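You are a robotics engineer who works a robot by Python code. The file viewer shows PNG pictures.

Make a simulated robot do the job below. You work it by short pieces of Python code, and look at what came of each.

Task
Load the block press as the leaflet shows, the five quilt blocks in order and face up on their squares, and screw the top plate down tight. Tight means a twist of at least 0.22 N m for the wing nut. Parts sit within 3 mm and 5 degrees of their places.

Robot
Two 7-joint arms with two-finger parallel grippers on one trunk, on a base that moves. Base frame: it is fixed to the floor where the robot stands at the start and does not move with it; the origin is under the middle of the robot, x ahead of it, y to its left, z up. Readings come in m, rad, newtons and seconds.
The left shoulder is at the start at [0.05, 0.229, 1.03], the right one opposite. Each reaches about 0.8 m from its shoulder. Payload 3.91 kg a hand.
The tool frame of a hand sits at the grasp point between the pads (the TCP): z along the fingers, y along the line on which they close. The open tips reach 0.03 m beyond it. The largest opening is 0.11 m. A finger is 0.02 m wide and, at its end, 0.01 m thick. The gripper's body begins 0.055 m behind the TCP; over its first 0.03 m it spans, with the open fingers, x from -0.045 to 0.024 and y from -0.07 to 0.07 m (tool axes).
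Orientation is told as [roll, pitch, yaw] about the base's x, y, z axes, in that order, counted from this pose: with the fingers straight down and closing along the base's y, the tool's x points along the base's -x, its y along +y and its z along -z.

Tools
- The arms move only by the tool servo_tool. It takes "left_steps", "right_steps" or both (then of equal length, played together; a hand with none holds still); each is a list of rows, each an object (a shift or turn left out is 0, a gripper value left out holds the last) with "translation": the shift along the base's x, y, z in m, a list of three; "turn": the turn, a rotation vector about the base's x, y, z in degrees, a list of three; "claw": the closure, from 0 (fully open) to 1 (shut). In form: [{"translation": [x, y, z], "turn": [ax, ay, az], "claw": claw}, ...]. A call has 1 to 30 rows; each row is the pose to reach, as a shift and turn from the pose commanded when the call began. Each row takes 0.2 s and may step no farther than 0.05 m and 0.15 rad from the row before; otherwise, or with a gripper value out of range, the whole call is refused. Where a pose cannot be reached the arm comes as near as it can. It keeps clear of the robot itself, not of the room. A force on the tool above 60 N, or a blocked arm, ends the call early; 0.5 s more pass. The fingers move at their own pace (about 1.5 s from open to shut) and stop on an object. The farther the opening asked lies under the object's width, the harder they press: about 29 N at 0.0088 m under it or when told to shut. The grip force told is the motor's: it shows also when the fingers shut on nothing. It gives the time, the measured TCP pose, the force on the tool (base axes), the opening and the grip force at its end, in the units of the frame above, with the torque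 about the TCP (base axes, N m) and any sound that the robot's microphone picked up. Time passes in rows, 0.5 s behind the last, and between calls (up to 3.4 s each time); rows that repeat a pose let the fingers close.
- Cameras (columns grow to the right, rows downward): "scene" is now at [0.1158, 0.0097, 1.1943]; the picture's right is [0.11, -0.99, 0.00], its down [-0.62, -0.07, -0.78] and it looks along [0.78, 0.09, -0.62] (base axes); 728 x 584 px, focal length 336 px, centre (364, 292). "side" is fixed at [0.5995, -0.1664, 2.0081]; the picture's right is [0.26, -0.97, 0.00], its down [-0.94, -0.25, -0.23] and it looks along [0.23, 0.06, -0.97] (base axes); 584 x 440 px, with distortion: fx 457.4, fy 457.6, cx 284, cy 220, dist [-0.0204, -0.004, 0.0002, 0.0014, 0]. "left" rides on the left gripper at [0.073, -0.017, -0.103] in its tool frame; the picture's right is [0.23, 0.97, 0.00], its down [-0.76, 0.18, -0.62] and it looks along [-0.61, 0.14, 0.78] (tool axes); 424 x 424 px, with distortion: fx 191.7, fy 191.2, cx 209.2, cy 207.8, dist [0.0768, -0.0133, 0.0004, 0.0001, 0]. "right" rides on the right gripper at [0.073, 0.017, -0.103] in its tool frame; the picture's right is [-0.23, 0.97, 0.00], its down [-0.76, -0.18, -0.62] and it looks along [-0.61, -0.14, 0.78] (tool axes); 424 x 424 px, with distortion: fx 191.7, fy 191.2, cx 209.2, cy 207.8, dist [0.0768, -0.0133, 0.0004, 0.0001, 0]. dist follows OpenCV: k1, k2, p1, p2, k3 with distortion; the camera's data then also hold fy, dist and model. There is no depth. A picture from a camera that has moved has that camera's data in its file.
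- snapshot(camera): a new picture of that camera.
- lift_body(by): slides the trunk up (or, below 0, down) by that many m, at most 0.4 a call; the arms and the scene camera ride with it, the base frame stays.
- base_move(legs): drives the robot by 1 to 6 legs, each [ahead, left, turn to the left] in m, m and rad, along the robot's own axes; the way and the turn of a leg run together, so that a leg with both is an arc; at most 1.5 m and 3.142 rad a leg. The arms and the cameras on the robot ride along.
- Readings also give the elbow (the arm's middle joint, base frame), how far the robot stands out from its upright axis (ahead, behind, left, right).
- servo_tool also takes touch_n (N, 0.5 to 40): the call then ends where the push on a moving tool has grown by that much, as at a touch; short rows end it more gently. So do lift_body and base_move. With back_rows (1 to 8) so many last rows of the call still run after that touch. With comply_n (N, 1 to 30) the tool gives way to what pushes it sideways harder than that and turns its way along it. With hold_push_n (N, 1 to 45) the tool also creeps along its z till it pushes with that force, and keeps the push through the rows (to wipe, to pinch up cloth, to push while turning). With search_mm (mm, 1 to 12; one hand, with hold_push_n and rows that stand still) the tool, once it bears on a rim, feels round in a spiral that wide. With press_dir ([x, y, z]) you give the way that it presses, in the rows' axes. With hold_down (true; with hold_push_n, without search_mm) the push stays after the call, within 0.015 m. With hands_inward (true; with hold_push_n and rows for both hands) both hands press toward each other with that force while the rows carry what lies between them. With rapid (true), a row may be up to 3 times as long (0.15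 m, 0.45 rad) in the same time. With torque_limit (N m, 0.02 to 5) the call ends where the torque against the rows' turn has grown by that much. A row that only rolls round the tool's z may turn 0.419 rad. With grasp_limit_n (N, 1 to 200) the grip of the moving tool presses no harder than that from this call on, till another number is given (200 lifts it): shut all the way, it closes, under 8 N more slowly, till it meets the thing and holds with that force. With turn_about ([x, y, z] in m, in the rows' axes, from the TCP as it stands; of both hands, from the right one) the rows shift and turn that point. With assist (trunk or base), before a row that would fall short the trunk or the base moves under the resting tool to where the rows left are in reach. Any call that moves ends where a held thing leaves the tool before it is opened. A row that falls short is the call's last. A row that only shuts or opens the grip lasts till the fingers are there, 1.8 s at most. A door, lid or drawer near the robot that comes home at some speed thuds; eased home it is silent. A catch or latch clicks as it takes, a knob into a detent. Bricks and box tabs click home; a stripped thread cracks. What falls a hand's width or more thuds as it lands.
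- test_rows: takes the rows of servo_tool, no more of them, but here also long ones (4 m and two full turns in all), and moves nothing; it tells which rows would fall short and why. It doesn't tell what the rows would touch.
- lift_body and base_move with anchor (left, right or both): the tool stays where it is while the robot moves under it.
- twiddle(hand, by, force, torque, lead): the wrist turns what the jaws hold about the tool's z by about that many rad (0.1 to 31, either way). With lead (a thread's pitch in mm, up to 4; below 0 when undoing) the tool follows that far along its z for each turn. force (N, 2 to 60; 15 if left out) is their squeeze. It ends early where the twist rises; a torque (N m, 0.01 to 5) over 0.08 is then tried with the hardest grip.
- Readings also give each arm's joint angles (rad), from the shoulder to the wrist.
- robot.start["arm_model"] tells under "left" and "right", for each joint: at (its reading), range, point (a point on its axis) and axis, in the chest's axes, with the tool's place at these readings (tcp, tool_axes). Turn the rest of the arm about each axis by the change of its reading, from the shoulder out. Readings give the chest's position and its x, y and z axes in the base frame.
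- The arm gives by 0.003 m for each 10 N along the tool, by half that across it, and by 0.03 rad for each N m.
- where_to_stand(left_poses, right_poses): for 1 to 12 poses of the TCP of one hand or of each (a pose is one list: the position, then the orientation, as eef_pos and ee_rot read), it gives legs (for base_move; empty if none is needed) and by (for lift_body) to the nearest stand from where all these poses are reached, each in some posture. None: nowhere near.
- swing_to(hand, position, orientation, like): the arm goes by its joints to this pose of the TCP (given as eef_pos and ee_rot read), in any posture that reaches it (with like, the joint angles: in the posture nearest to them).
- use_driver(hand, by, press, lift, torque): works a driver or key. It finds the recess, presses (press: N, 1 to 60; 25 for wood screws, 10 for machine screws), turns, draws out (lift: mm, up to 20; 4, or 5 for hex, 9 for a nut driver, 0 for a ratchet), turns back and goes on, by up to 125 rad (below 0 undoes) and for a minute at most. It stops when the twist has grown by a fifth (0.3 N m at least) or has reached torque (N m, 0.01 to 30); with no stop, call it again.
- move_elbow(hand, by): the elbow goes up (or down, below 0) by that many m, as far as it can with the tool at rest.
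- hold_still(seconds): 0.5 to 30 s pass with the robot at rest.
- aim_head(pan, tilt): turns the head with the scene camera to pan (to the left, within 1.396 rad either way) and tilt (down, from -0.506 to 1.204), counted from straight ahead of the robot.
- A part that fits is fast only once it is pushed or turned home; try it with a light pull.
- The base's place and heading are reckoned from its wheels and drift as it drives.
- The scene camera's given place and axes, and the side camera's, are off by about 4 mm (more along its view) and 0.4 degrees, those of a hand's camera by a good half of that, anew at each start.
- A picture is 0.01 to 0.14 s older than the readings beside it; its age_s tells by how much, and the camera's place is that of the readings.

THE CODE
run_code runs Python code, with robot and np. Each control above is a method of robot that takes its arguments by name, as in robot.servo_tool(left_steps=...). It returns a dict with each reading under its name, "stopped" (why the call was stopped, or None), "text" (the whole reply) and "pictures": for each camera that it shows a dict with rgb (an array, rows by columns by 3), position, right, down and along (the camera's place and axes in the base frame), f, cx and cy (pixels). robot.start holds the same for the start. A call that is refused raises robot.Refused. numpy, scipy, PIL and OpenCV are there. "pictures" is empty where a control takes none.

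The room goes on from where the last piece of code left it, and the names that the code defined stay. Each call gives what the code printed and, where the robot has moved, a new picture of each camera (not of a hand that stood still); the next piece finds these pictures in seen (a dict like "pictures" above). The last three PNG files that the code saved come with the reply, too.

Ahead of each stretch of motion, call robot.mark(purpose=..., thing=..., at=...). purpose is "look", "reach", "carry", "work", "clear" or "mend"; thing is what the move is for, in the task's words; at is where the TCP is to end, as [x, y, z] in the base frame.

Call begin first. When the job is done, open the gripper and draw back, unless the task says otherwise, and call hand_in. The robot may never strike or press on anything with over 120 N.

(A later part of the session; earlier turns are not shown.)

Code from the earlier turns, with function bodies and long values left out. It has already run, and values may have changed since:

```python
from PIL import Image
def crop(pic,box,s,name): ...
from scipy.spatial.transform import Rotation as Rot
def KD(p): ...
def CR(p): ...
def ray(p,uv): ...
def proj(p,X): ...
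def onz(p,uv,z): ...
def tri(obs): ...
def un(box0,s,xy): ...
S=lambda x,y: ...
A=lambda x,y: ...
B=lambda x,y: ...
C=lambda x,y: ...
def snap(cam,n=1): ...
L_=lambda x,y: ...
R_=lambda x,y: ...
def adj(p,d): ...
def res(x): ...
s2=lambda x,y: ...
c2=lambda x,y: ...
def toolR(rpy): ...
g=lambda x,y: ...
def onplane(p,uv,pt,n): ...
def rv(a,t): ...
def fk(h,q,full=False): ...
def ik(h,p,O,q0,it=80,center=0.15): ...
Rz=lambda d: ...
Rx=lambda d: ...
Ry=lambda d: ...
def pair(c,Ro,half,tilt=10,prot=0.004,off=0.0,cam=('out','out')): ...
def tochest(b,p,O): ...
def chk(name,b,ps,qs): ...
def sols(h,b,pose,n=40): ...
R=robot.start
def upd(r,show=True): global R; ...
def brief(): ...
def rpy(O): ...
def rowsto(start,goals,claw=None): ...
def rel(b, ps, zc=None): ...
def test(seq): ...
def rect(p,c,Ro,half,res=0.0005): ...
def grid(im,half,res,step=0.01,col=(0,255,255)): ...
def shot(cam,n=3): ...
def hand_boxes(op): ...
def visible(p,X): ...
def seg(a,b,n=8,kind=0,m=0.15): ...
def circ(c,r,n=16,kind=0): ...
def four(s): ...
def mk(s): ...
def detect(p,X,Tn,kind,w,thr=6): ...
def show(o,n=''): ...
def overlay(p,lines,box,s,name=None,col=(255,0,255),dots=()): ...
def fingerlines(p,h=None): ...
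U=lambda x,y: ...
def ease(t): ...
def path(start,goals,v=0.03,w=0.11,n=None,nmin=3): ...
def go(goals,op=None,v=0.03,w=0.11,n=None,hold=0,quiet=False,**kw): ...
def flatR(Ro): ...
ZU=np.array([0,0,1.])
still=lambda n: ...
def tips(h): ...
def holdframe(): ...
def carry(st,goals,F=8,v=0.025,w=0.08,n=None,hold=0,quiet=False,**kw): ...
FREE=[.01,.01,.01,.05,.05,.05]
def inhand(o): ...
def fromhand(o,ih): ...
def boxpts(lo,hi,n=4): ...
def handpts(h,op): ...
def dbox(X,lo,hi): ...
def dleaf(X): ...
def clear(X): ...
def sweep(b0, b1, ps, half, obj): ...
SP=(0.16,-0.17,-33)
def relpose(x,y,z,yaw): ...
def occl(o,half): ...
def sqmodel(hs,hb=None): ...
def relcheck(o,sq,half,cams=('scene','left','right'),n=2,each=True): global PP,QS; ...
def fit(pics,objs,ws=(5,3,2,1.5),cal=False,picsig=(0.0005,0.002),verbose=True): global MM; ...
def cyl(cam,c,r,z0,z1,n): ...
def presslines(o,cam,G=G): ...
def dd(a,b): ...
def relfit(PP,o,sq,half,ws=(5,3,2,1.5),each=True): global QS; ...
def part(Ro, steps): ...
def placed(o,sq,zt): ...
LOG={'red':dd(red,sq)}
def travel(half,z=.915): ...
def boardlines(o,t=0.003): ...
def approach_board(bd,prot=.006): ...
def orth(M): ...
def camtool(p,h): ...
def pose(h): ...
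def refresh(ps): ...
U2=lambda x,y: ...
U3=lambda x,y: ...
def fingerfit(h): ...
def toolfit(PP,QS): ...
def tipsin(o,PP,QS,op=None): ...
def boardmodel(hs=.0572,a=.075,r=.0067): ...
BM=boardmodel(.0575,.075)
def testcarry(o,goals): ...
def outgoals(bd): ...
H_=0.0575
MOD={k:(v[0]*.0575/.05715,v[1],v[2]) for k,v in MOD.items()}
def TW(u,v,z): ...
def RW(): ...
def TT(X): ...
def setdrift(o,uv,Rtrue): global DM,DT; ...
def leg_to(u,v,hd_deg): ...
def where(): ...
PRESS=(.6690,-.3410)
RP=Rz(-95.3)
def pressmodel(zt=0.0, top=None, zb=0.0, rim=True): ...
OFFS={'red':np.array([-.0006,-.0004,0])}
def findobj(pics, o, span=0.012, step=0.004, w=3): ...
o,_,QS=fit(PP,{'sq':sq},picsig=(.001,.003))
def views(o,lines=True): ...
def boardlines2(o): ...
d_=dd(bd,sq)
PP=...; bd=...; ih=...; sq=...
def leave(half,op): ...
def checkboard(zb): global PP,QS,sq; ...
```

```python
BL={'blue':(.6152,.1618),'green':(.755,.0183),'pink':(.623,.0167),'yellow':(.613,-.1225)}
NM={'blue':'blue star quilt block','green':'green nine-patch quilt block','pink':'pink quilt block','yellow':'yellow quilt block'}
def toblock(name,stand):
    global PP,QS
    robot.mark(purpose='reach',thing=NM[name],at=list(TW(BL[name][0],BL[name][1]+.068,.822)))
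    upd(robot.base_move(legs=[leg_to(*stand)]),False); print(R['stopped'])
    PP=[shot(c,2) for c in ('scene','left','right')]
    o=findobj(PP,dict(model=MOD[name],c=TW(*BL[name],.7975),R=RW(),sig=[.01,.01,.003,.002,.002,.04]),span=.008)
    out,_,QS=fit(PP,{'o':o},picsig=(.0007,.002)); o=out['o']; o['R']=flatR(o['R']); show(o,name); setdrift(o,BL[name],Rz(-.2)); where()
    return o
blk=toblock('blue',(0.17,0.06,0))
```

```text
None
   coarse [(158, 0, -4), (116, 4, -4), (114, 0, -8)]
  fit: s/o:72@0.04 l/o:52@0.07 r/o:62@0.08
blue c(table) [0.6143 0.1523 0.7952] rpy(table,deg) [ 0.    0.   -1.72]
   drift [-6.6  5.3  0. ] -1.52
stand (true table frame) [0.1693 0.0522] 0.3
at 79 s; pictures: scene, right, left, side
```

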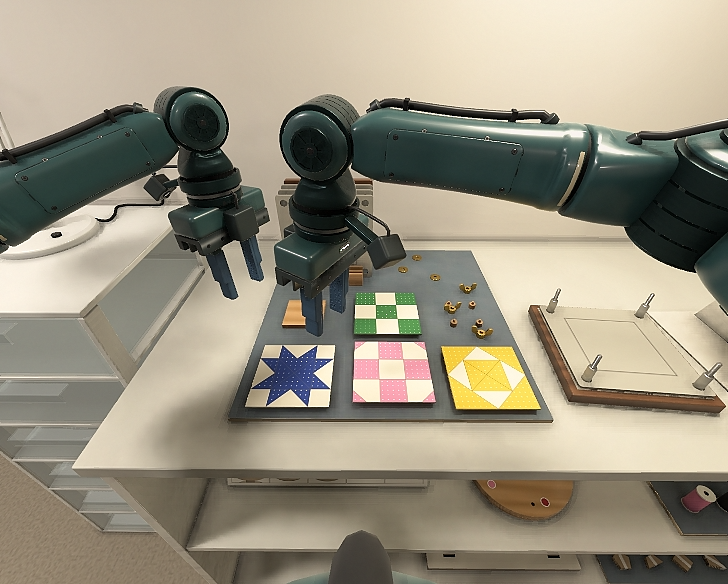

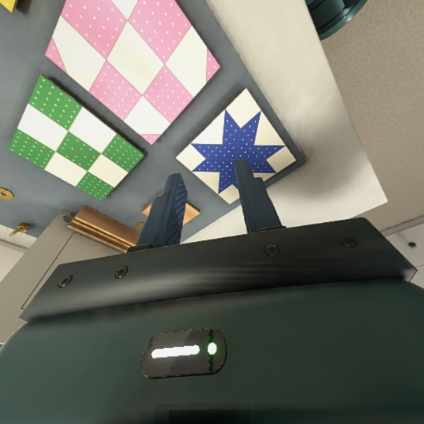

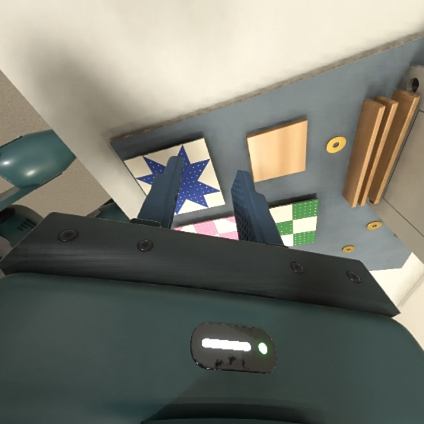

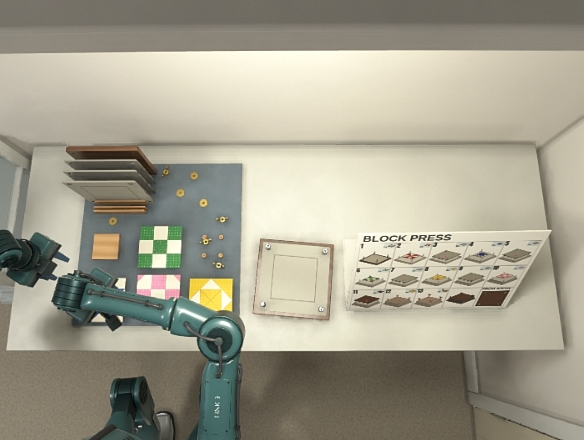

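```python
def beside(o,gap=.0035,z=.797):
    global PP,QS
    c=o['c'].copy(); c[2]=z
    go([pair(c+ZU*.045,o['R'],H_+gap,tilt=4,prot=.006),pair(c+ZU*.012,o['R'],H_+gap,tilt=4,prot=.006),pair(c,o['R'],H_+gap,tilt=4,prot=.006)],v=0.016,w=0.09)
    PP=[shot(c_,2) for c_ in ('scene','left','right')]
    out,_,QS=fit(PP,{'o':dict(o,c=c,sig=[.003,.003,.003,.002,.002,.02])},picsig=(.001,.003)); o=out['o']; show(o); tipsin(o,PP,QS); return o
blk=beside(blk)
```

```text
t 81.8 stopped None base [0.1455, 0.0962, 0.244] chest z 1.0343
  left [0.5347 0.3781 0.8218] [-0.002 -0.069 -1.335] F [0.9, -0.1, 0.7] T [-0.01, -0.01, 0.01] op 0.04 0.1 
      q [1.395, 0.801, -1.426, 1.859, 1.496, -1.564, -0.532] elb [0.3083, 0.5958, 0.9981]
  right [0.5705 0.2386 0.821 ] [ 0.001 -0.069  1.806] F [-0.3, 0.5, 0.5] T [0.01, 0.03, -0.03] op 0.0399 0.1 
      q [1.58, 0.192, -1.656, 1.536, 1.6, -1.421, -0.222] elb [0.5604, -0.0753, 1.0374]
  extra: []
   miss left [-0.2  0.3 -0.2] [-0.06  0.03  0.13]
   miss right [ 0.3  0.8 -0.2] [0.01 0.13 0.04]
  fit: s/o:53@0.06 l/o:9@0.05 r/o:9@0.01
 c(table) [0.6144 0.1525 0.797 ] rpy(table,deg) [-0.  -0.  -1.8]
   tips left [[23.9, 60.8, -6.4], [-26.1, 60.7, -6.4]]
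   tips right [[-23.7, -60.2, -6.0], [26.2, -60.2, -6.1]]
at 82 s; pictures: scene, right, left, side
```

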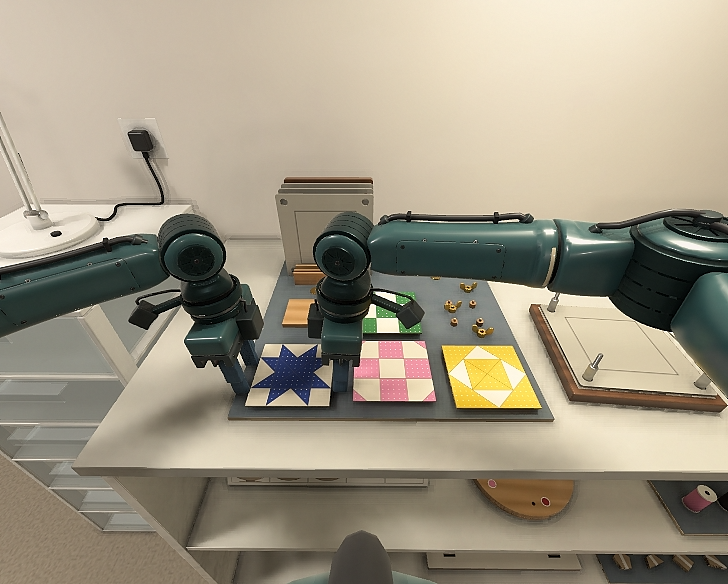

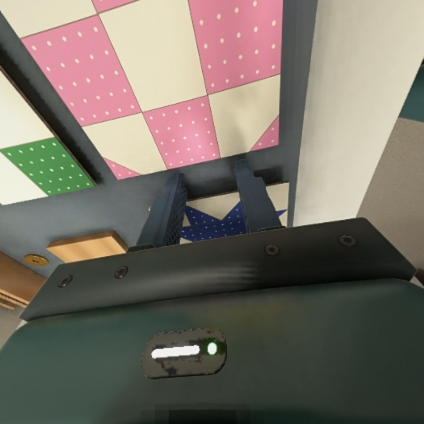

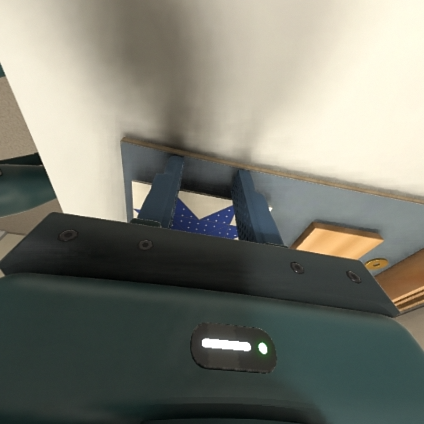

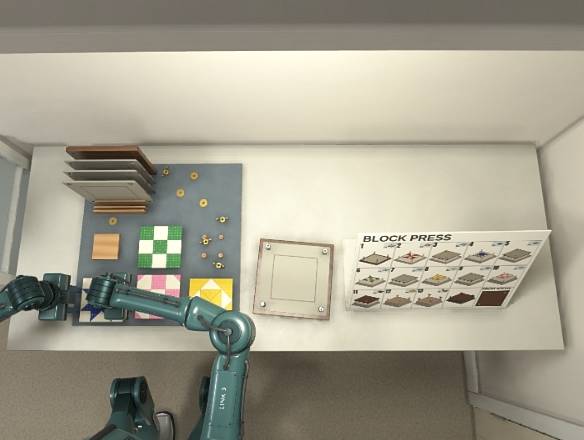

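```python
def blockmodel(name):
    def m(cam):
        s=[]
        for k in range(4):
            d=Rz(90*k)@np.array([1.,0,0])
            if cam@d<H_-.003: s+=[(Rz(90*k)@x,Rz(90*k)@t,kd) for x,t,kd in seg((H_-.0002,-H_),(H_-.0002,H_),20,m=.04)]
        X,Tn,kd=mk(s)
        return np.r_[X,MOD[name][0]],np.r_[Tn,MOD[name][1]],np.r_[kd,MOD[name][2]]
    return m
def refit(o,sg=FREE,cams=('scene','left','right')):
    global PP,QS,ih
    PP=[shot(c_,2) for c_ in cams]
    out,_,QS=fit(PP,{'o':dict(fromhand(o,ih),sig=sg)},picsig=(.001,.003)); o=out['o']; show(o); ih=inhand(o); tipsin(o,PP,QS); return o
def takeblock(o,name):
    global ih
    robot.mark(purpose='carry',thing=NM[name],at=list(TW(.74,-.348,.835)))
    ih=inhand(o)
    upd(robot.servo_tool(left_steps=still(5),right_steps=still(5),hands_inward=True,hold_push_n=8),False); print(R['left_wrist_force'],R['right_wrist_force'],R['stopped'])
    if np.linalg.norm(R['left_wrist_force'])<5: print('no squeeze'); return o
    o=refit(dict(o,model=blockmodel(name)),[.003,.003,.002,.005,.005,.02])
    carry((o['c'],o['R']),[(o['c']+ZU*.035,o['R']),relpose(.48,.11,.905,-30)],v=0.02,w=0.06)
    return refit(o,[.004,.004,.003,.02,.02,.02])
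blk=takeblock(blk,'blue')
```

```text
in hand: mm [ 0.1 -0.3  6.2] deg [-0.01 -0.08 -0.24]
[-1.9, 8.5, 1.5] [1.8, -8.6, 1.3] None
  fit: s/o:75@0.10 l/o:15@0.10 r/o:15@0.14
 c(table) [0.6155 0.153  0.7958] rpy(table,deg) [ 0.55 -0.   -1.73]
   in hand: mm [0.6 0.2 5.3] deg [-0.27 -0.06 -0.27]
   tips left [[23.3, 57.8, -5.3], [-26.7, 57.7, -5.3]]
   tips right [[-24.1, -57.9, -5.2], [25.8, -57.9, -5.2]]
t 86.0 stopped None base [0.1455, 0.0962, 0.244] chest z 1.0343
  left [0.5987 0.3851 0.9297] [-0.003 -0.067 -1.845] F [2.1, 9.0, -0.6] T [0.25, 0.09, -0.1] op 0.0402 0.0 
      q [1.581, 0.607, -1.318, 1.494, 1.625, -1.806, -1.187] elb [0.3586, 0.5548, 1.0429]
  right [0.5649 0.253  0.9298] [ 0.001 -0.05   1.293] F [-1.8, -9.0, -0.3] T [-0.22, -0.08, 0.04] op 0.0402 0.1 
      q [1.752, 0.124, -1.527, 1.468, 1.73, -1.607, 0.305] elb [0.5497, -0.0551, 1.0944]
  extra: []
  fit: s/o:40@0.07 l/o:13@0.07 r/o:13@0.09
 c(table) [0.6451 0.1563 0.9044] rpy(table,deg) [ -0.35  -0.33 -31.46]
   in hand: mm [0.4 0.5 5.2] deg [ 0.02 -0.44 -0.81]
   tips left [[23.4, 58.0, -5.5], [-26.8, 57.5, -5.0]]
   tips right [[-23.9, -58.8, -4.9], [26.3, -58.4, -5.2]]
at 86 s; pictures: scene, right, left, side
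```

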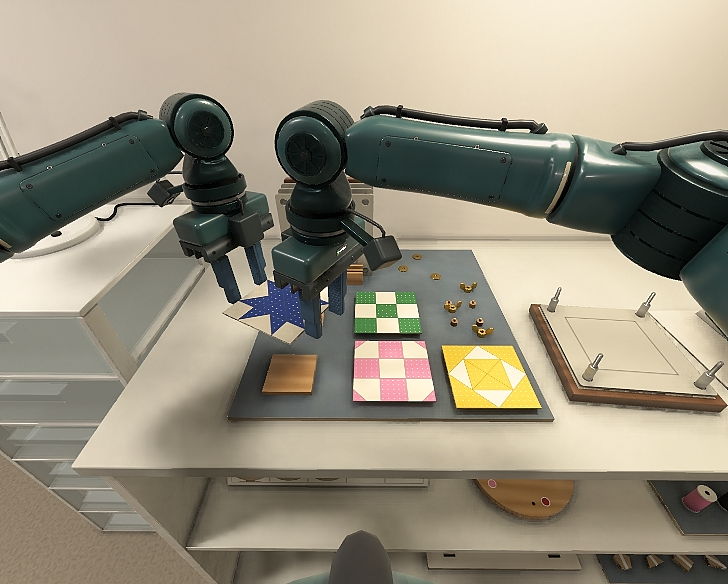

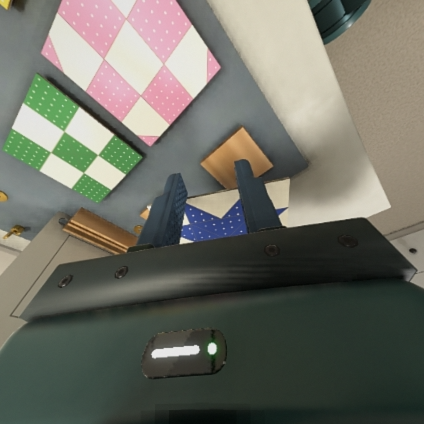

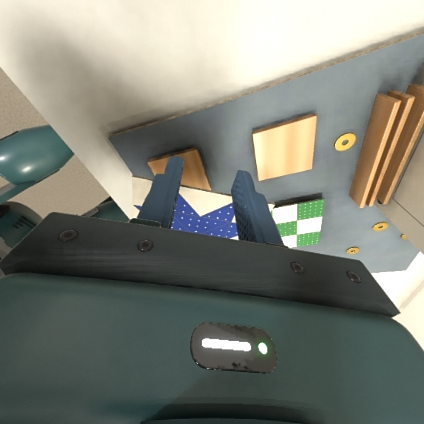

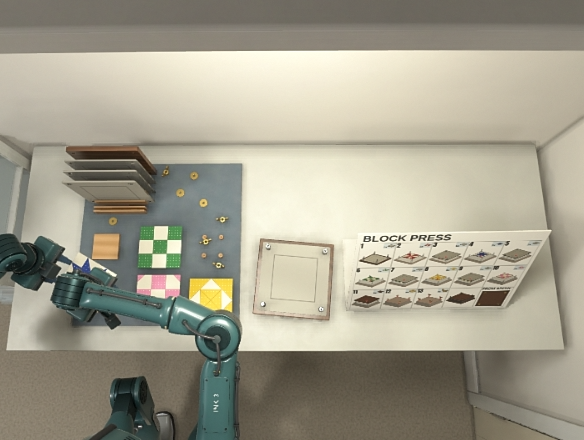

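```python
def topress(o,half,model):
    global PP,QS,sq,ih
    upd(robot.base_move(legs=[leg_to(*SP)]),False); print(R['stopped'],R['left_wrist_force'],R['right_wrist_force'])
    o=refit(o,[.004,.004,.003,.02,.02,.02])
    s=dict(model=model,c=TW(*PRESS,.7975),R=RW()@RP,sig=[.01,.01,.002,.002,.002,.03],mask=occl(o,half))
    s=findobj(PP,s); out,_,QS=fit(PP,{'sq':s},picsig=(.001,.003)); sq=out['sq']; sq['R']=flatR(sq['R']); show(sq,'press'); setdrift(sq,PRESS,RP); where()
    return o
def measure(o,half,each=True):
    global PP,sq,ih
    PP=[shot(c,2) for c in ('scene','left','right')]
    o,sq=relfit(PP,dict(fromhand(o,ih),sig=[.004,.004,.003,.02,.02,.02]),sq,half,each=each); ih=inhand(o); sq['R']=flatR(sq['R']); return o
ZB=.0065
blk=topress(blk,H_,pressmodel(ZB,'square',ZB))
carry((blk['c'],blk['R']),[(sq['c']+ZU*.078,sq['R']),(sq['c']+ZU*(ZB+.02),sq['R'])],v=0.02,w=0.06,quiet=True)
blk=measure(blk,H_); tipsin(sq,PP,QS)
```

```text
None [6.6, 6.6, -0.1] [-6.1, -5.4, 0.3]
  fit: s/o:40@0.10 l/o:15@0.23 r/o:15@0.11
 c(table) [ 0.6062 -0.3419  0.9056] rpy(table,deg) [ -0.09  -0.31 -64.32]
   in hand: mm [0.6 0.3 5.8] deg [-0.38 -0.34 -1.52]
   tips left [[23.1, 57.2, -5.9], [-27.1, 56.9, -5.6]]
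   tips right [[-24.2, -57.3, -5.9], [26.0, -57.2, -6.1]]
   coarse [(169, 0, 0), (133, 0, 4), (107, 0, -4)]
  fit: s/sq:73@0.15 l/sq:86@0.14 r/sq:32@0.09
press c(table) [ 0.6554 -0.3514  0.7976] rpy(table,deg) [  0.     0.   -96.43]
   drift [-7.2  0.8  0. ] -1.13
stand (true table frame) [ 0.1639 -0.1622] -33.2
  fit: s/o:17@0.11 s/sq:70@0.13 l/o:13@0.10 l/sq:51@0.16 r/o:17@0.08 r/sq:52@0.15
held c(table) [ 0.6562 -0.3503  0.825 ] rpy(table,deg) [  0.95  -0.2  -96.65]
press c(table) [ 0.6553 -0.3516  0.7975] rpy(table,deg) [ -0.    -0.02 -96.35]
  held in press frame [-1.4  0.8 27.5] [ 0.95 -0.17 -0.29]
     scene [-1.7  0.8 27.4] [ 0.95 -0.16 -0.21] cam shift [-0.8 -0.3 -0. ]
     left [-1.4 -0.5 27.2] [ 0.91 -0.18  0.19] cam shift [ 1.2 -0.2 -0.2]
     right [-1.5  1.  27.4] [ 0.97 -0.19 -0.15] cam shift [-1.1  0.3  0.3]
   in hand: mm [0.5 1.5 6. ] deg [ 0.72 -0.71 -1.92]
   tips left [[21.7, 56.7, 21.3], [-28.5, 56.6, 21.7]]
   tips right [[-25.4, -57.9, 21.8], [24.4, -57.8, 21.3]]
at 94 s; pictures: scene, right, left, side
```

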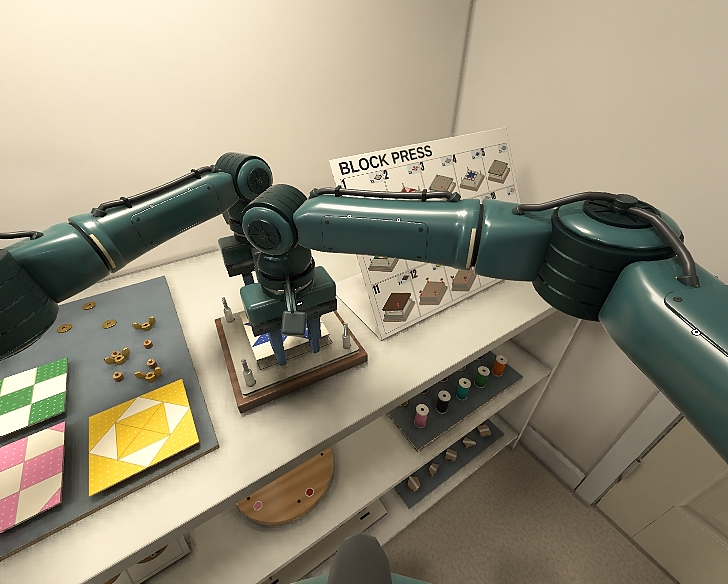

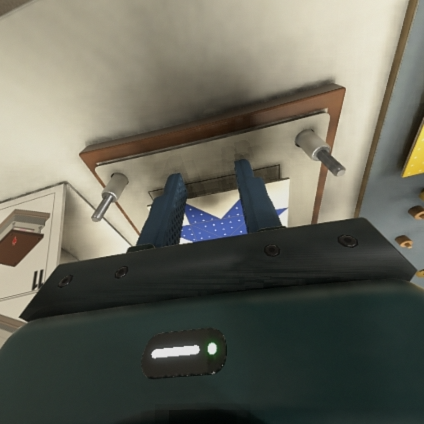

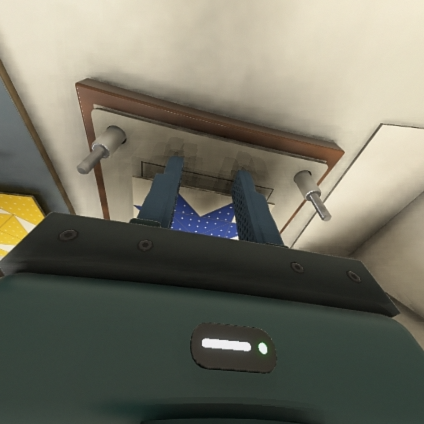

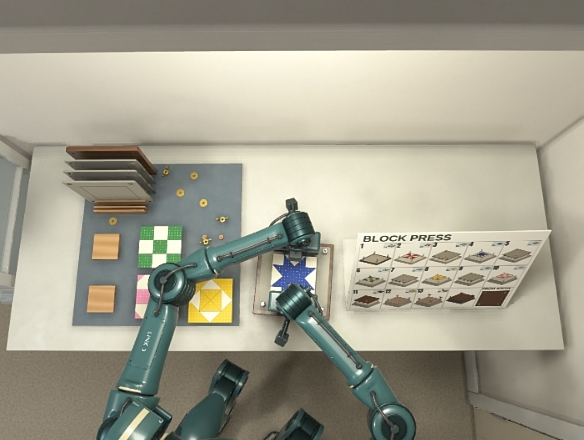

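```python
def setblock(o,name,zb,nexthalf):
    global sq,PP,QS
    tp=tipsin(sq,PP,QS); d,a=dd(o,sq); allt=np.concatenate(list(tp.values()))
    cur=np.array([d[0]/1000,(allt[:,1].mean()*2+d[1]/1000)/3,allt[:,2].mean()])
    tgt=np.array([.0002,0,zb+.0035]); mv=sq['R']@(tgt-cur); print('move',(tgt-cur)*1000)
    c0=sq['c']+sq['R']@cur; R0=sq['R']@Rz(a[2])
    carry((c0,R0),[(c0+mv+ZU*.004,sq['R']),(c0+mv,sq['R'])],v=0.004,quiet=True); print(R['left_wrist_force'],R['right_wrist_force'],R['stopped'])
    o=measure(o,H_,each=False); tipsin(sq,PP,QS)
    d,a=dd(o,sq)
    if np.abs(d[:2]).max()>1.6 or abs(a[2])>1.5: print('not released'); return o
    return release(o,name,zb,nexthalf)
def release(o,name,zb,nexthalf):
    global sq,PP,QS
    robot.mark(purpose='clear',thing=NM[name],at=list(travel(nexthalf)['left'][0]))
    go(part(sq['R'],[(.0075,0)]),n=4,quiet=True)
    leave(nexthalf,None)
    PP=[shot(c,2) for c in ('scene','left','right')]
    o=dict(o,model=MOD[name],c=sq['c']+ZU*(zb+.003),R=sq['R'],sig=[.003,.003,.0015,.002,.002,.03])
    out,_,QS=fit(PP,{'o':o,'sq':dict(sq,model=pressmodel(zb,None,zb),mask=None,sig=[.003,.003,.0005,.002,.002,.02])},picsig=(.001,.003)); LOG[name]=dd(out['o'],out['sq']); print('  placed',*LOG[name]); sq=out['sq']; show(sq)
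    OFFS[name]=np.r_[LOG[name][0][:2]/1000,0]
    Image.fromarray(np.hstack([rect(q,sq['c']+ZU*(zb+.003),sq['R'],.1,.0004) for q in QS])).save('a.png')
    return out['o']
blk=setblock(blk,'blue',ZB,.095)
```

```text
tips left [[21.7, 56.7, 21.3], [-28.5, 56.6, 21.7]]
   tips right [[-25.4, -57.9, 21.8], [24.4, -57.8, 21.3]]
move [  1.6      0.1485 -11.5071]
[8.2, 1.0, 0.8] [-8.1, -1.9, 0.1] None
  fit: s/o:13@0.07 s/sq:56@0.14 l/o:12@0.07 l/sq:35@0.15 r/o:17@0.07 r/sq:33@0.21
held c(table) [ 0.6555 -0.3514  0.8136] rpy(table,deg) [  1.14  -0.2  -96.62]
press c(table) [ 0.6548 -0.351   0.7975] rpy(table,deg) [  0.01   0.   -96.41]
  held in press frame [ 0.3  0.7 16.1] [ 1.13 -0.2  -0.21]
   in hand: mm [0.6 1.9 6. ] deg [ 1.03 -0.67 -1.86]
   tips left [[23.3, 56.3, 9.8], [-26.9, 56.1, 10.2]]
   tips right [[-23.5, -58.5, 10.5], [26.3, -58.3, 10.1]]
   miss left [-3.5  0.   0.5] [-0.19  0.75 -0.28]
   miss right [ 3.4 -0.2  0.2] [-0.06 -0.8  -0.09]
   miss left [ 0.4 -2.  -1.4] [ 0.29 -0.1   0.15]
   miss right [-0.4 -1.4 -0.2] [-0.02 -0.1  -0.06]
None
  fit: s/o:72@0.05 s/sq:47@0.08 l/o:50@0.09 l/sq:62@0.16 r/o:41@0.13 r/sq:17@0.08
  placed [ 0.7 -0.5  8.7] [-0.01  0.03  0.07]
 c(table) [ 0.6555 -0.3521  0.7975] rpy(table,deg) [ -0.02   0.   -96.5 ]
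at 99 s; pictures: scene, right, left, side, a.png
```

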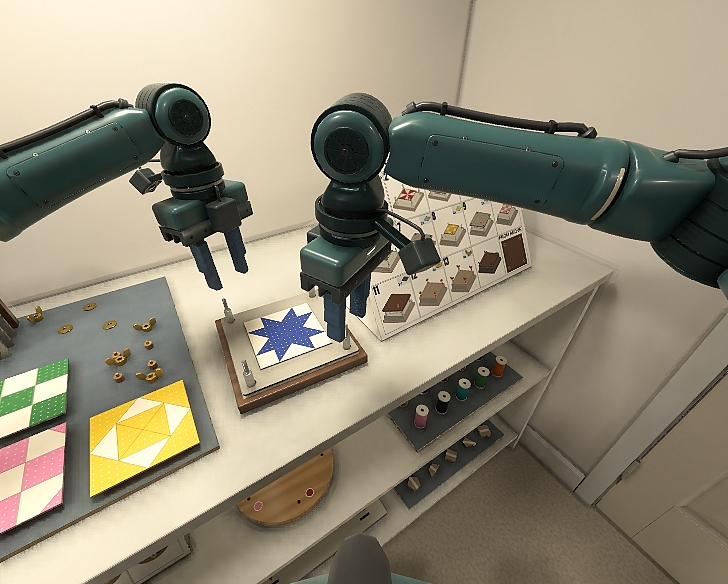

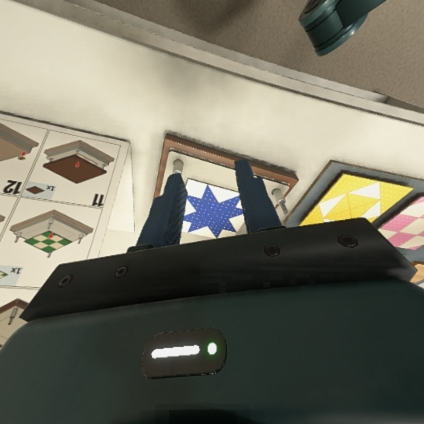

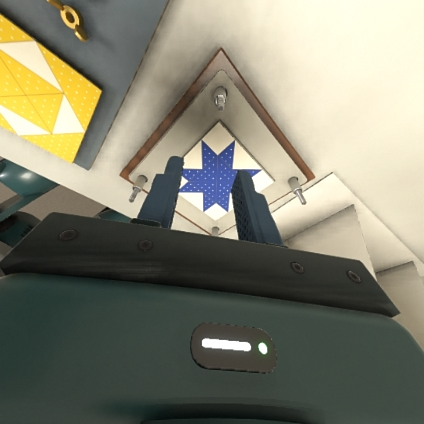

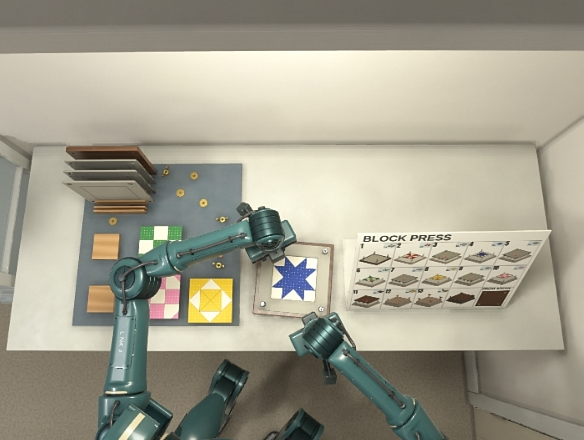

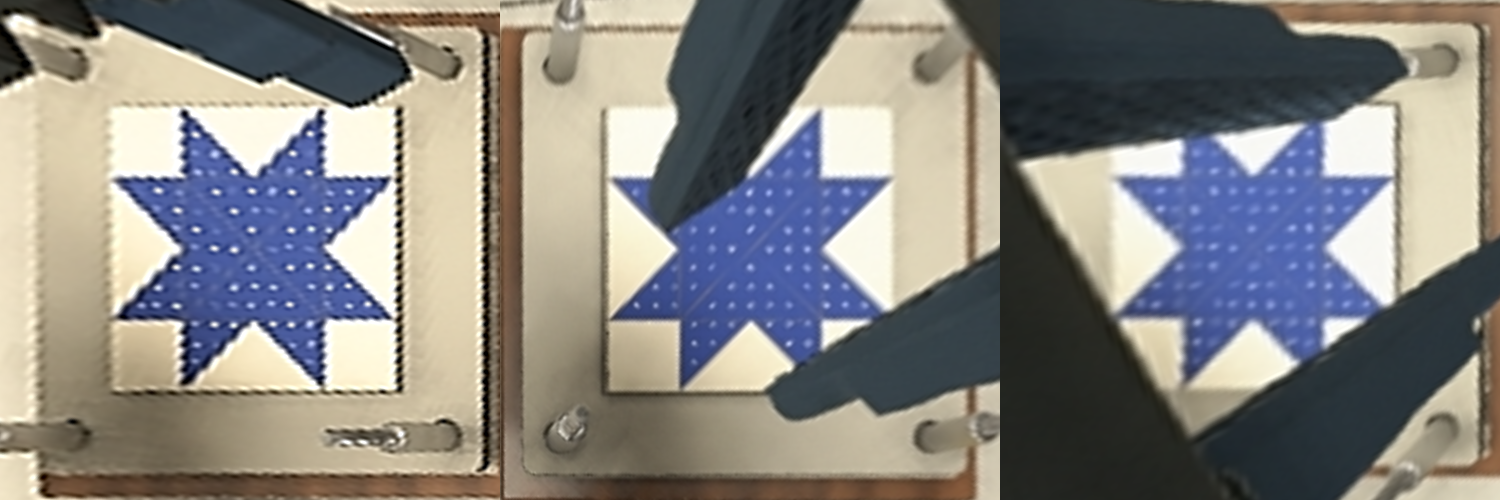

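```python
def torack(u,thing,model=None,stand=(0.18,0.131,0)):
    global PP,QS
    robot.mark(purpose='reach',thing=thing,at=list(TW(u-.024,.232,.881)))
    upd(robot.base_move(legs=[leg_to(*stand)]),False); print(R['stopped'])
    RB=RW()@Ry(-90)
    go([pair(TW(u-.075,.132,.915),RW()@Ry(-78),.099,tilt=4,prot=.006)],v=0.03,w=0.11)
    PP=[shot(c,2) for c in ('scene','left','right')]
    bd=dict(model=model or BM,c=TW(u,.1322,.877),R=RB,sig=[.003,.02,.02,.05,.03,.01])
    bd['mask']=lambda q,X,bd=dict(bd):(X[:,2]>.826)
    bd=findobj(PP,bd,span=.008)
    o,_,QS=fit(PP,{'o':bd},ws=(6,4,2.5,1.5),picsig=(.001,.003)); bd=o['o']; print(TT(bd['c']),np.round(Rot.from_matrix(RB.T@bd['R']).as_euler('xyz',degrees=True),2))
    overlay(QS[1],boardlines(bd),(95,90,295,245),5,'a.png'); overlay(QS[2],boardlines(bd),(120,80,320,245),5,'b.png')
    return bd
def boardlines(o,t=0.003):
    W=lambda p:o['c']+o['R']@np.array(p); L=[]
    for h,z in ((.09,0),(.09,-t),(H_,0)): L.append([W((a*h,b*h,z)) for a,b in ((1,1),(1,-1),(-1,-1),(-1,1),(1,1))])
    return L+boardlines2(o)
bd=torack(.8865,'second board')
```

```text
None
t 106.0 stopped None base [0.1355, 0.1731, 0.224] chest z 1.0393
  left [0.6979 0.4271 0.9205] [ 1.365 -0.014 -1.394] F [-0.8, 0.7, 0.1] T [-0.01, 0.01, -0.02] op 0.0399 0.1 
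      q [1.196, 0.651, -1.374, 1.887, -0.042, -1.168, -0.14] elb [0.3302, 0.6311, 0.9498]
  right [0.7527 0.2137 0.9201] [-1.364 -0.012  1.881] F [-0.6, 0.5, 0.5] T [0.01, -0.02, 0.0] op 0.0398 0.1 
      q [1.682, 0.565, -1.967, 1.852, 0.072, -1.138, 0.304] elb [0.5374, -0.1241, 1.0619]
  extra: []
   miss left [ 0.5 -1.2  0.5] [-0.06 -0.06 -0.1 ]
   miss right [-1.1  0.6 -0.5] [-0.15 -0.16 -0.19]
   coarse [(153, 0, -8), (112, 0, -4), (111, -4, -8)]
  fit: s/o:102@0.07 l/o:32@0.06 r/o:39@0.05
[0.8844 0.1256 0.8769] [-0.79 -0.01 -0.06]
at 106 s; pictures: scene, right, left, side, a.png, b.png
```

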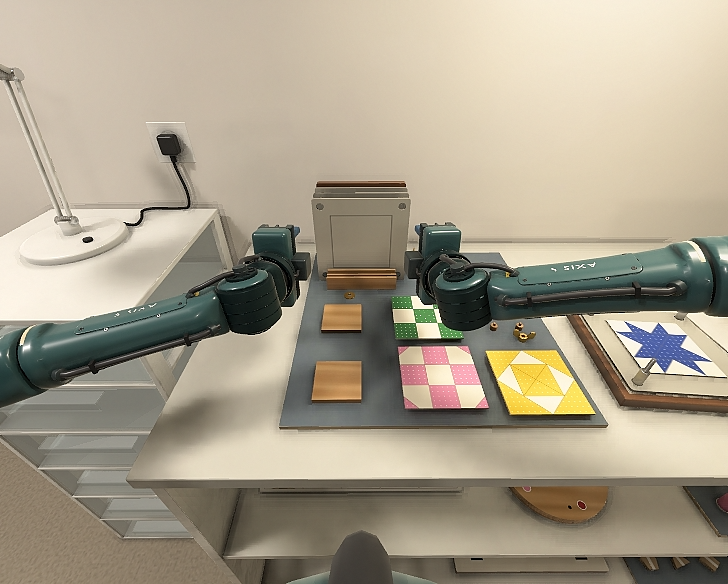

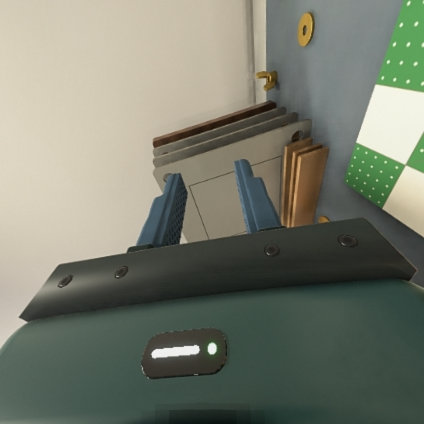

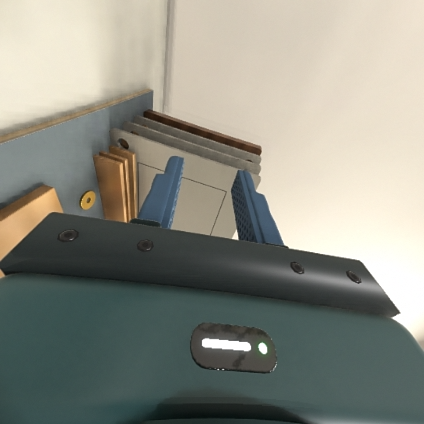

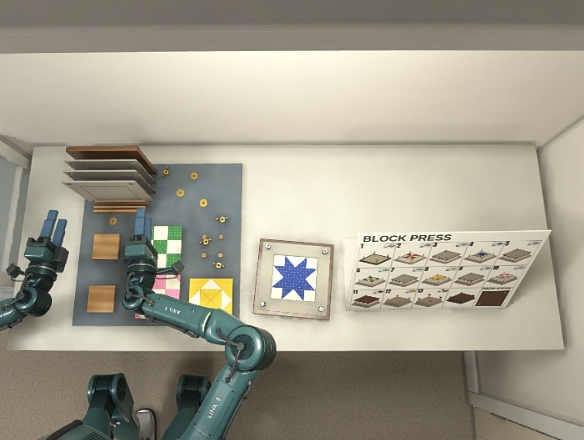

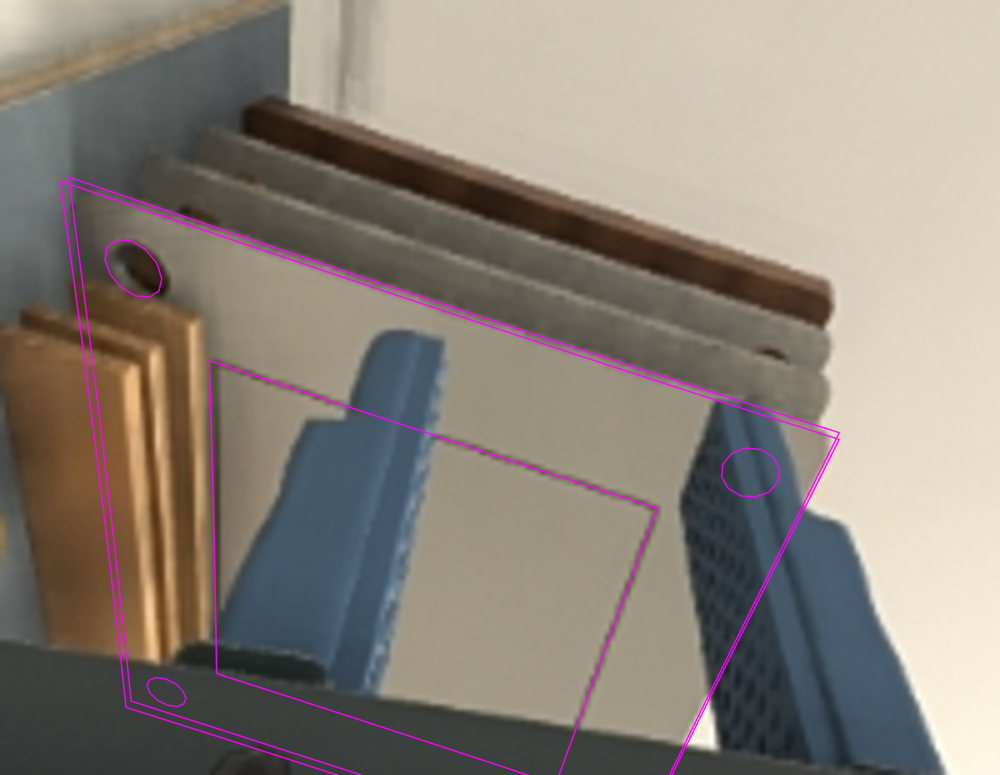

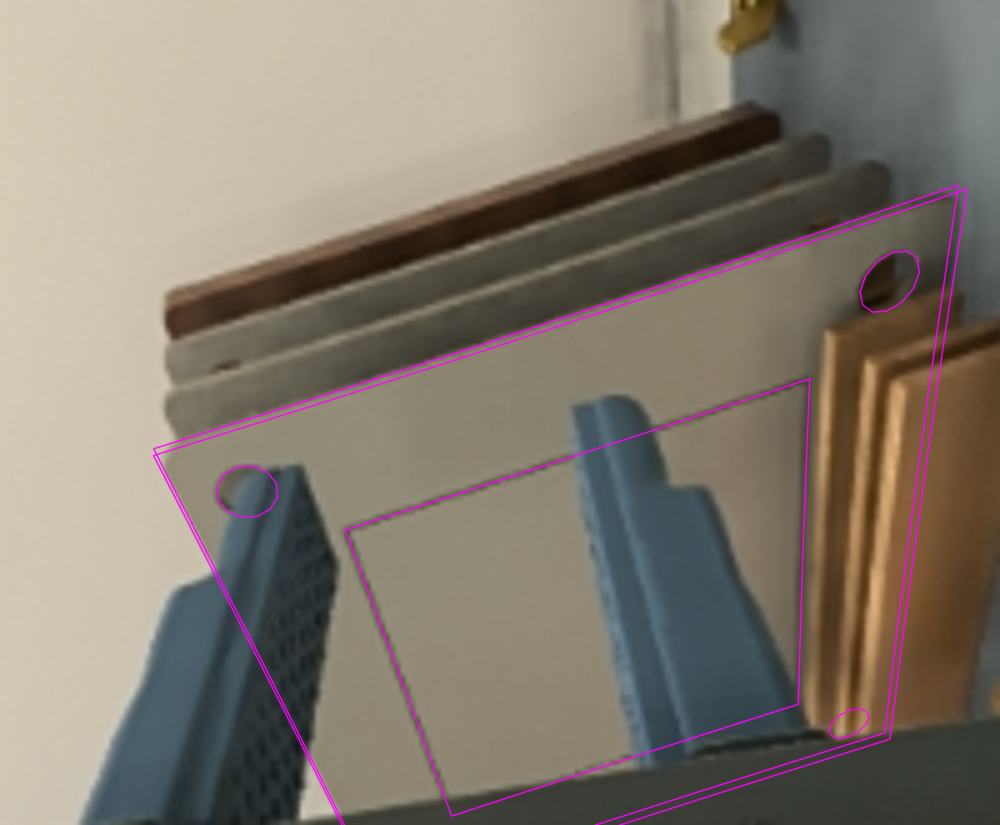

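```python
def besideboard(bd,u,prot=.0055,off=.003):
    global PP,QS,ih
    n=bd['R'][:,2]; setdrift(bd,(u,.1322),Ry(-90)); where()
    go([pair(bd['c']+n*.035+ZU*.006,bd['R'],.09+.006,tilt=4,prot=prot,off=off),pair(bd['c']+n*.012,bd['R'],.09+.004,tilt=4,prot=prot,off=off),pair(bd['c'],bd['R'],.09+.0035,tilt=4,prot=prot,off=off)],v=0.014,w=0.06)
    PP=[shot(c,2) for c in ('scene','left','right')]
    c0,R0=bd['c'].copy(),bd['R'].copy(); bd=dict(bd,mask=lambda q,X:(X[:,2]>.826)|(np.abs((X-c0)@R0[:,1])>.066))
    o,_,QS=fit(PP,{'o':dict(bd,sig=[.003,.003,.003,.01,.01,.01])},picsig=(.001,.003)); bd=o['o']; print(TT(bd['c'])); tipsin(bd,PP,QS); ih=inhand(bd)
    return bd
bd=besideboard(bd,.8855)
```

```text
drift [-11.3   5.6   0. ] -1.92
stand (true table frame) [0.1814 0.1294] -0.4
t 108.1 stopped None base [0.1355, 0.1731, 0.224] chest z 1.0392
  left [0.7723 0.4338 0.8798] [ 1.568  0.001 -1.412] F [0.8, -0.2, 0.1] T [-0.01, 0.03, 0.01] op 0.0399 0.1 
      q [1.115, 0.496, -1.408, 1.478, -0.468, -0.906, 0.12] elb [0.3516, 0.5915, 0.9188]
  right [0.8218 0.2298 0.8807] [-1.565 -0.004  1.872] F [-0.1, -1.2, -0.2] T [-0.02, 0.0, 0.04] op 0.0398 0.0 
      q [1.506, 0.422, -1.986, 1.459, -0.291, -1.037, 0.524] elb [0.544, -0.0799, 1.0129]
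  extra: []
   miss left [-0.2 -0.5 -0.3] [ 0.11  0.06 -0.25]
   miss right [-0.7  0.3 -1.3] [0.05 0.35 0.19]
  fit: s/o:106@0.10 l/o:33@0.10 r/o:33@0.15
[0.8867 0.131  0.8767]
   tips left [[26.4, 94.8, -3.1], [-23.5, 94.9, -3.1]]
   tips right [[-21.8, -92.7, -4.4], [28.0, -92.7, -4.5]]
   in hand: mm [-2.3 -1.1  3.8] deg [-0.1  -0.09  0.28]
at 108 s; pictures: scene, right, left, side
```

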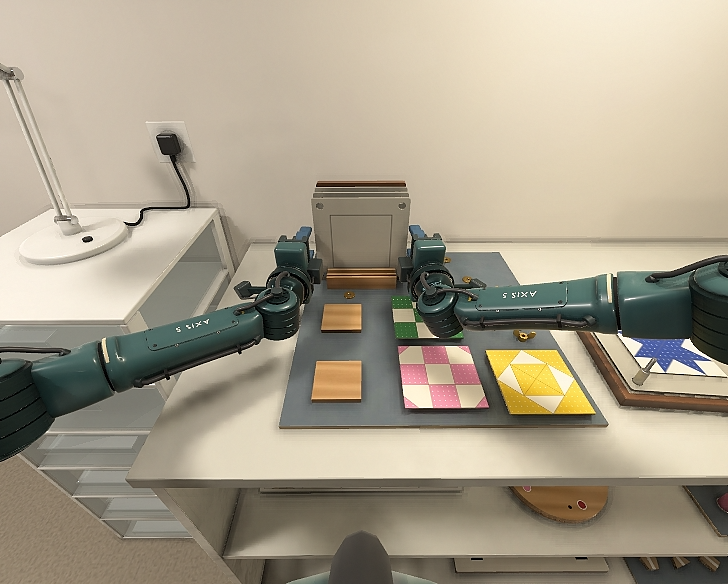

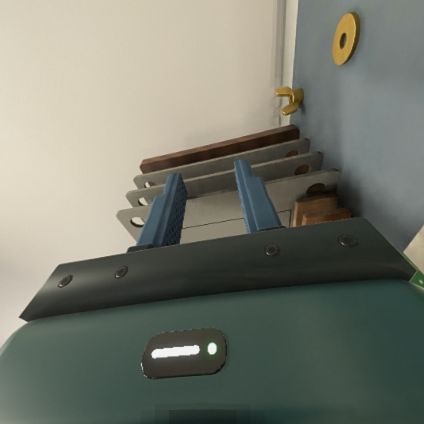

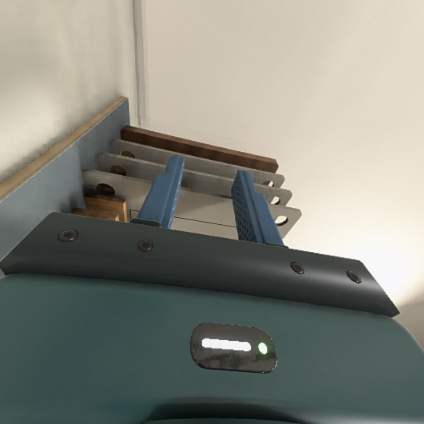

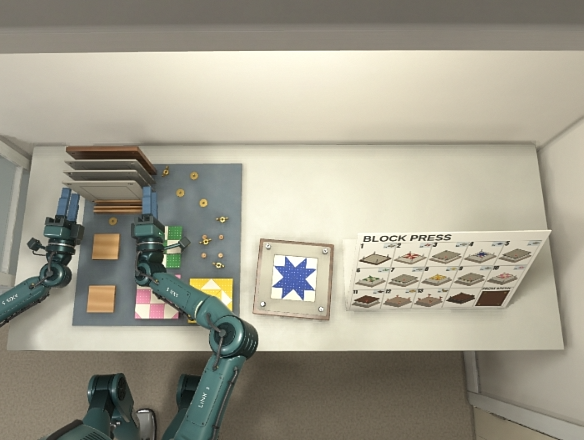

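```python
def takeboard(bd,thing,F=10,prot=.0058):
    global ih,PP,QS
    tp=tipsin(bd,PP,QS)
    if max(abs(tp[h][:,2].mean()+prot) for h in tp)>.0012:
        go([{h:(pose(h)[0]+bd['R']@[0,s*.092-tp[h][:,1].mean(),-prot-tp[h][:,2].mean()],pose(h)[1]) for h,s in (('left',1),('right',-1))}],n=2,quiet=True)
    robot.mark(purpose='carry',thing=thing,at=list(TW(.77,-.35,.835)))
    upd(robot.servo_tool(left_steps=still(5),right_steps=still(5),hands_inward=True,hold_push_n=F),False); print(R['left_wrist_force'],R['right_wrist_force'],R['stopped'])
    if np.linalg.norm(R['left_wrist_force'])<.7*F: print('no squeeze'); return bd
    ih=inhand(bd); bd=refit(bd,[.002,.003,.002,.01,.01,.01]); bd['mask']=None
    carry((bd['c'],bd['R']),[(bd['c']+bd['R'][:,0]*.048,bd['R'])],F=F,v=0.012,quiet=True); print(R['left_wrist_force'],R['right_wrist_force'],R['stopped'])
    z0=bd['c'][2]; bd=refit(bd,[.003,.004,.003,.02,.02,.02])
    if bd['c'][2]-z0<.042 or ih[0][2]<.003: print('slipped?'); return bd
    gs=outgoals(bd)
    if 'every row' in testcarry(bd,gs):
        carry((bd['c'],bd['R']),gs,F=F,v=0.02,w=0.07); bd=refit(bd,[.003,.004,.003,.02,.02,.02])
    return bd
bd=takeboard(bd,'second board')
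```

```text
tips left [[26.4, 94.8, -3.1], [-23.5, 94.9, -3.1]]
   tips right [[-21.8, -92.7, -4.4], [28.0, -92.7, -4.5]]
   miss left [-0.3  1.  -0.4] [ 0.09 -0.08  0.08]
   miss right [ 0.8 -1.5  1.4] [ 0.01  0.   -0.03]
[-3.2, 9.5, -0.5] [0.6, -10.3, 1.4] None
   in hand: mm [-4.  -0.9  7. ] deg [-0.12 -0.09 -0.42]
  fit: s/o:100@0.07 l/o:33@0.10 r/o:30@0.09
 c(table) [0.882  0.1108 0.878 ] rpy(table,deg) [ 15.86 -89.46 -18.03]
   in hand: mm [-2.7  0.4  6.1] deg [-0.11  0.32 -0.44]
   tips left [[26.4, 89.9, -5.4], [-23.5, 89.9, -5.8]]
   tips right [[-21.5, -90.9, -6.5], [28.3, -90.9, -6.3]]
[-2.3, 9.7, -0.5] [2.8, -9.7, 0.0] None
  fit: s/o:126@0.07 l/o:41@0.08 r/o:39@0.12
 c(table) [0.883  0.1106 0.9239] rpy(table,deg) [ 24.54 -89.36 -26.75]
   in hand: mm [-2.5  0.4  5.8] deg [ 0.28  0.37 -0.71]
   tips left [[26.4, 89.8, -5.2], [-23.5, 89.9, -5.6]]
   tips right [[-21.4, -91.2, -6.3], [28.4, -91.1, -6.2]]
every row is in reach
t 118.0 stopped None base [0.1355, 0.1731, 0.224] chest z 1.0392
  left [0.6074 0.482  0.9328] [ 0.007 -0.05  -1.864] F [3.6, 8.9, -0.3] T [0.29, -0.04, 0.16] op 0.0399 0.4 
      q [1.527, 0.613, -1.227, 1.417, 1.532, -1.859, -1.292] elb [0.358, 0.629, 1.0323]
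  right [0.5508 0.2879 0.9299] [-0.01  -0.065  1.281] F [-4.1, -9.2, -1.0] T [-0.23, 0.01, 0.08] op 0.0401 0.2 
      q [1.721, 0.237, -1.496, 1.627, 1.691, -1.613, 0.347] elb [0.5441, -0.0247, 1.0855]
  extra: []
  fit: s/o:86@0.03 l/o:39@0.10 r/o:40@0.08
 c(table) [0.6574 0.2228 0.9076] rpy(table,deg) [  0.98  -0.16 -31.88]
   in hand: mm [-2.3  0.5  6.1] deg [-0.13  0.33  0.03]
   tips left [[26.4, 89.7, -5.6], [-23.5, 89.8, -5.9]]
   tips right [[-21.6, -90.9, -6.4], [28.5, -91.0, -6.1]]
at 118 s; pictures: scene, right, left, side
```

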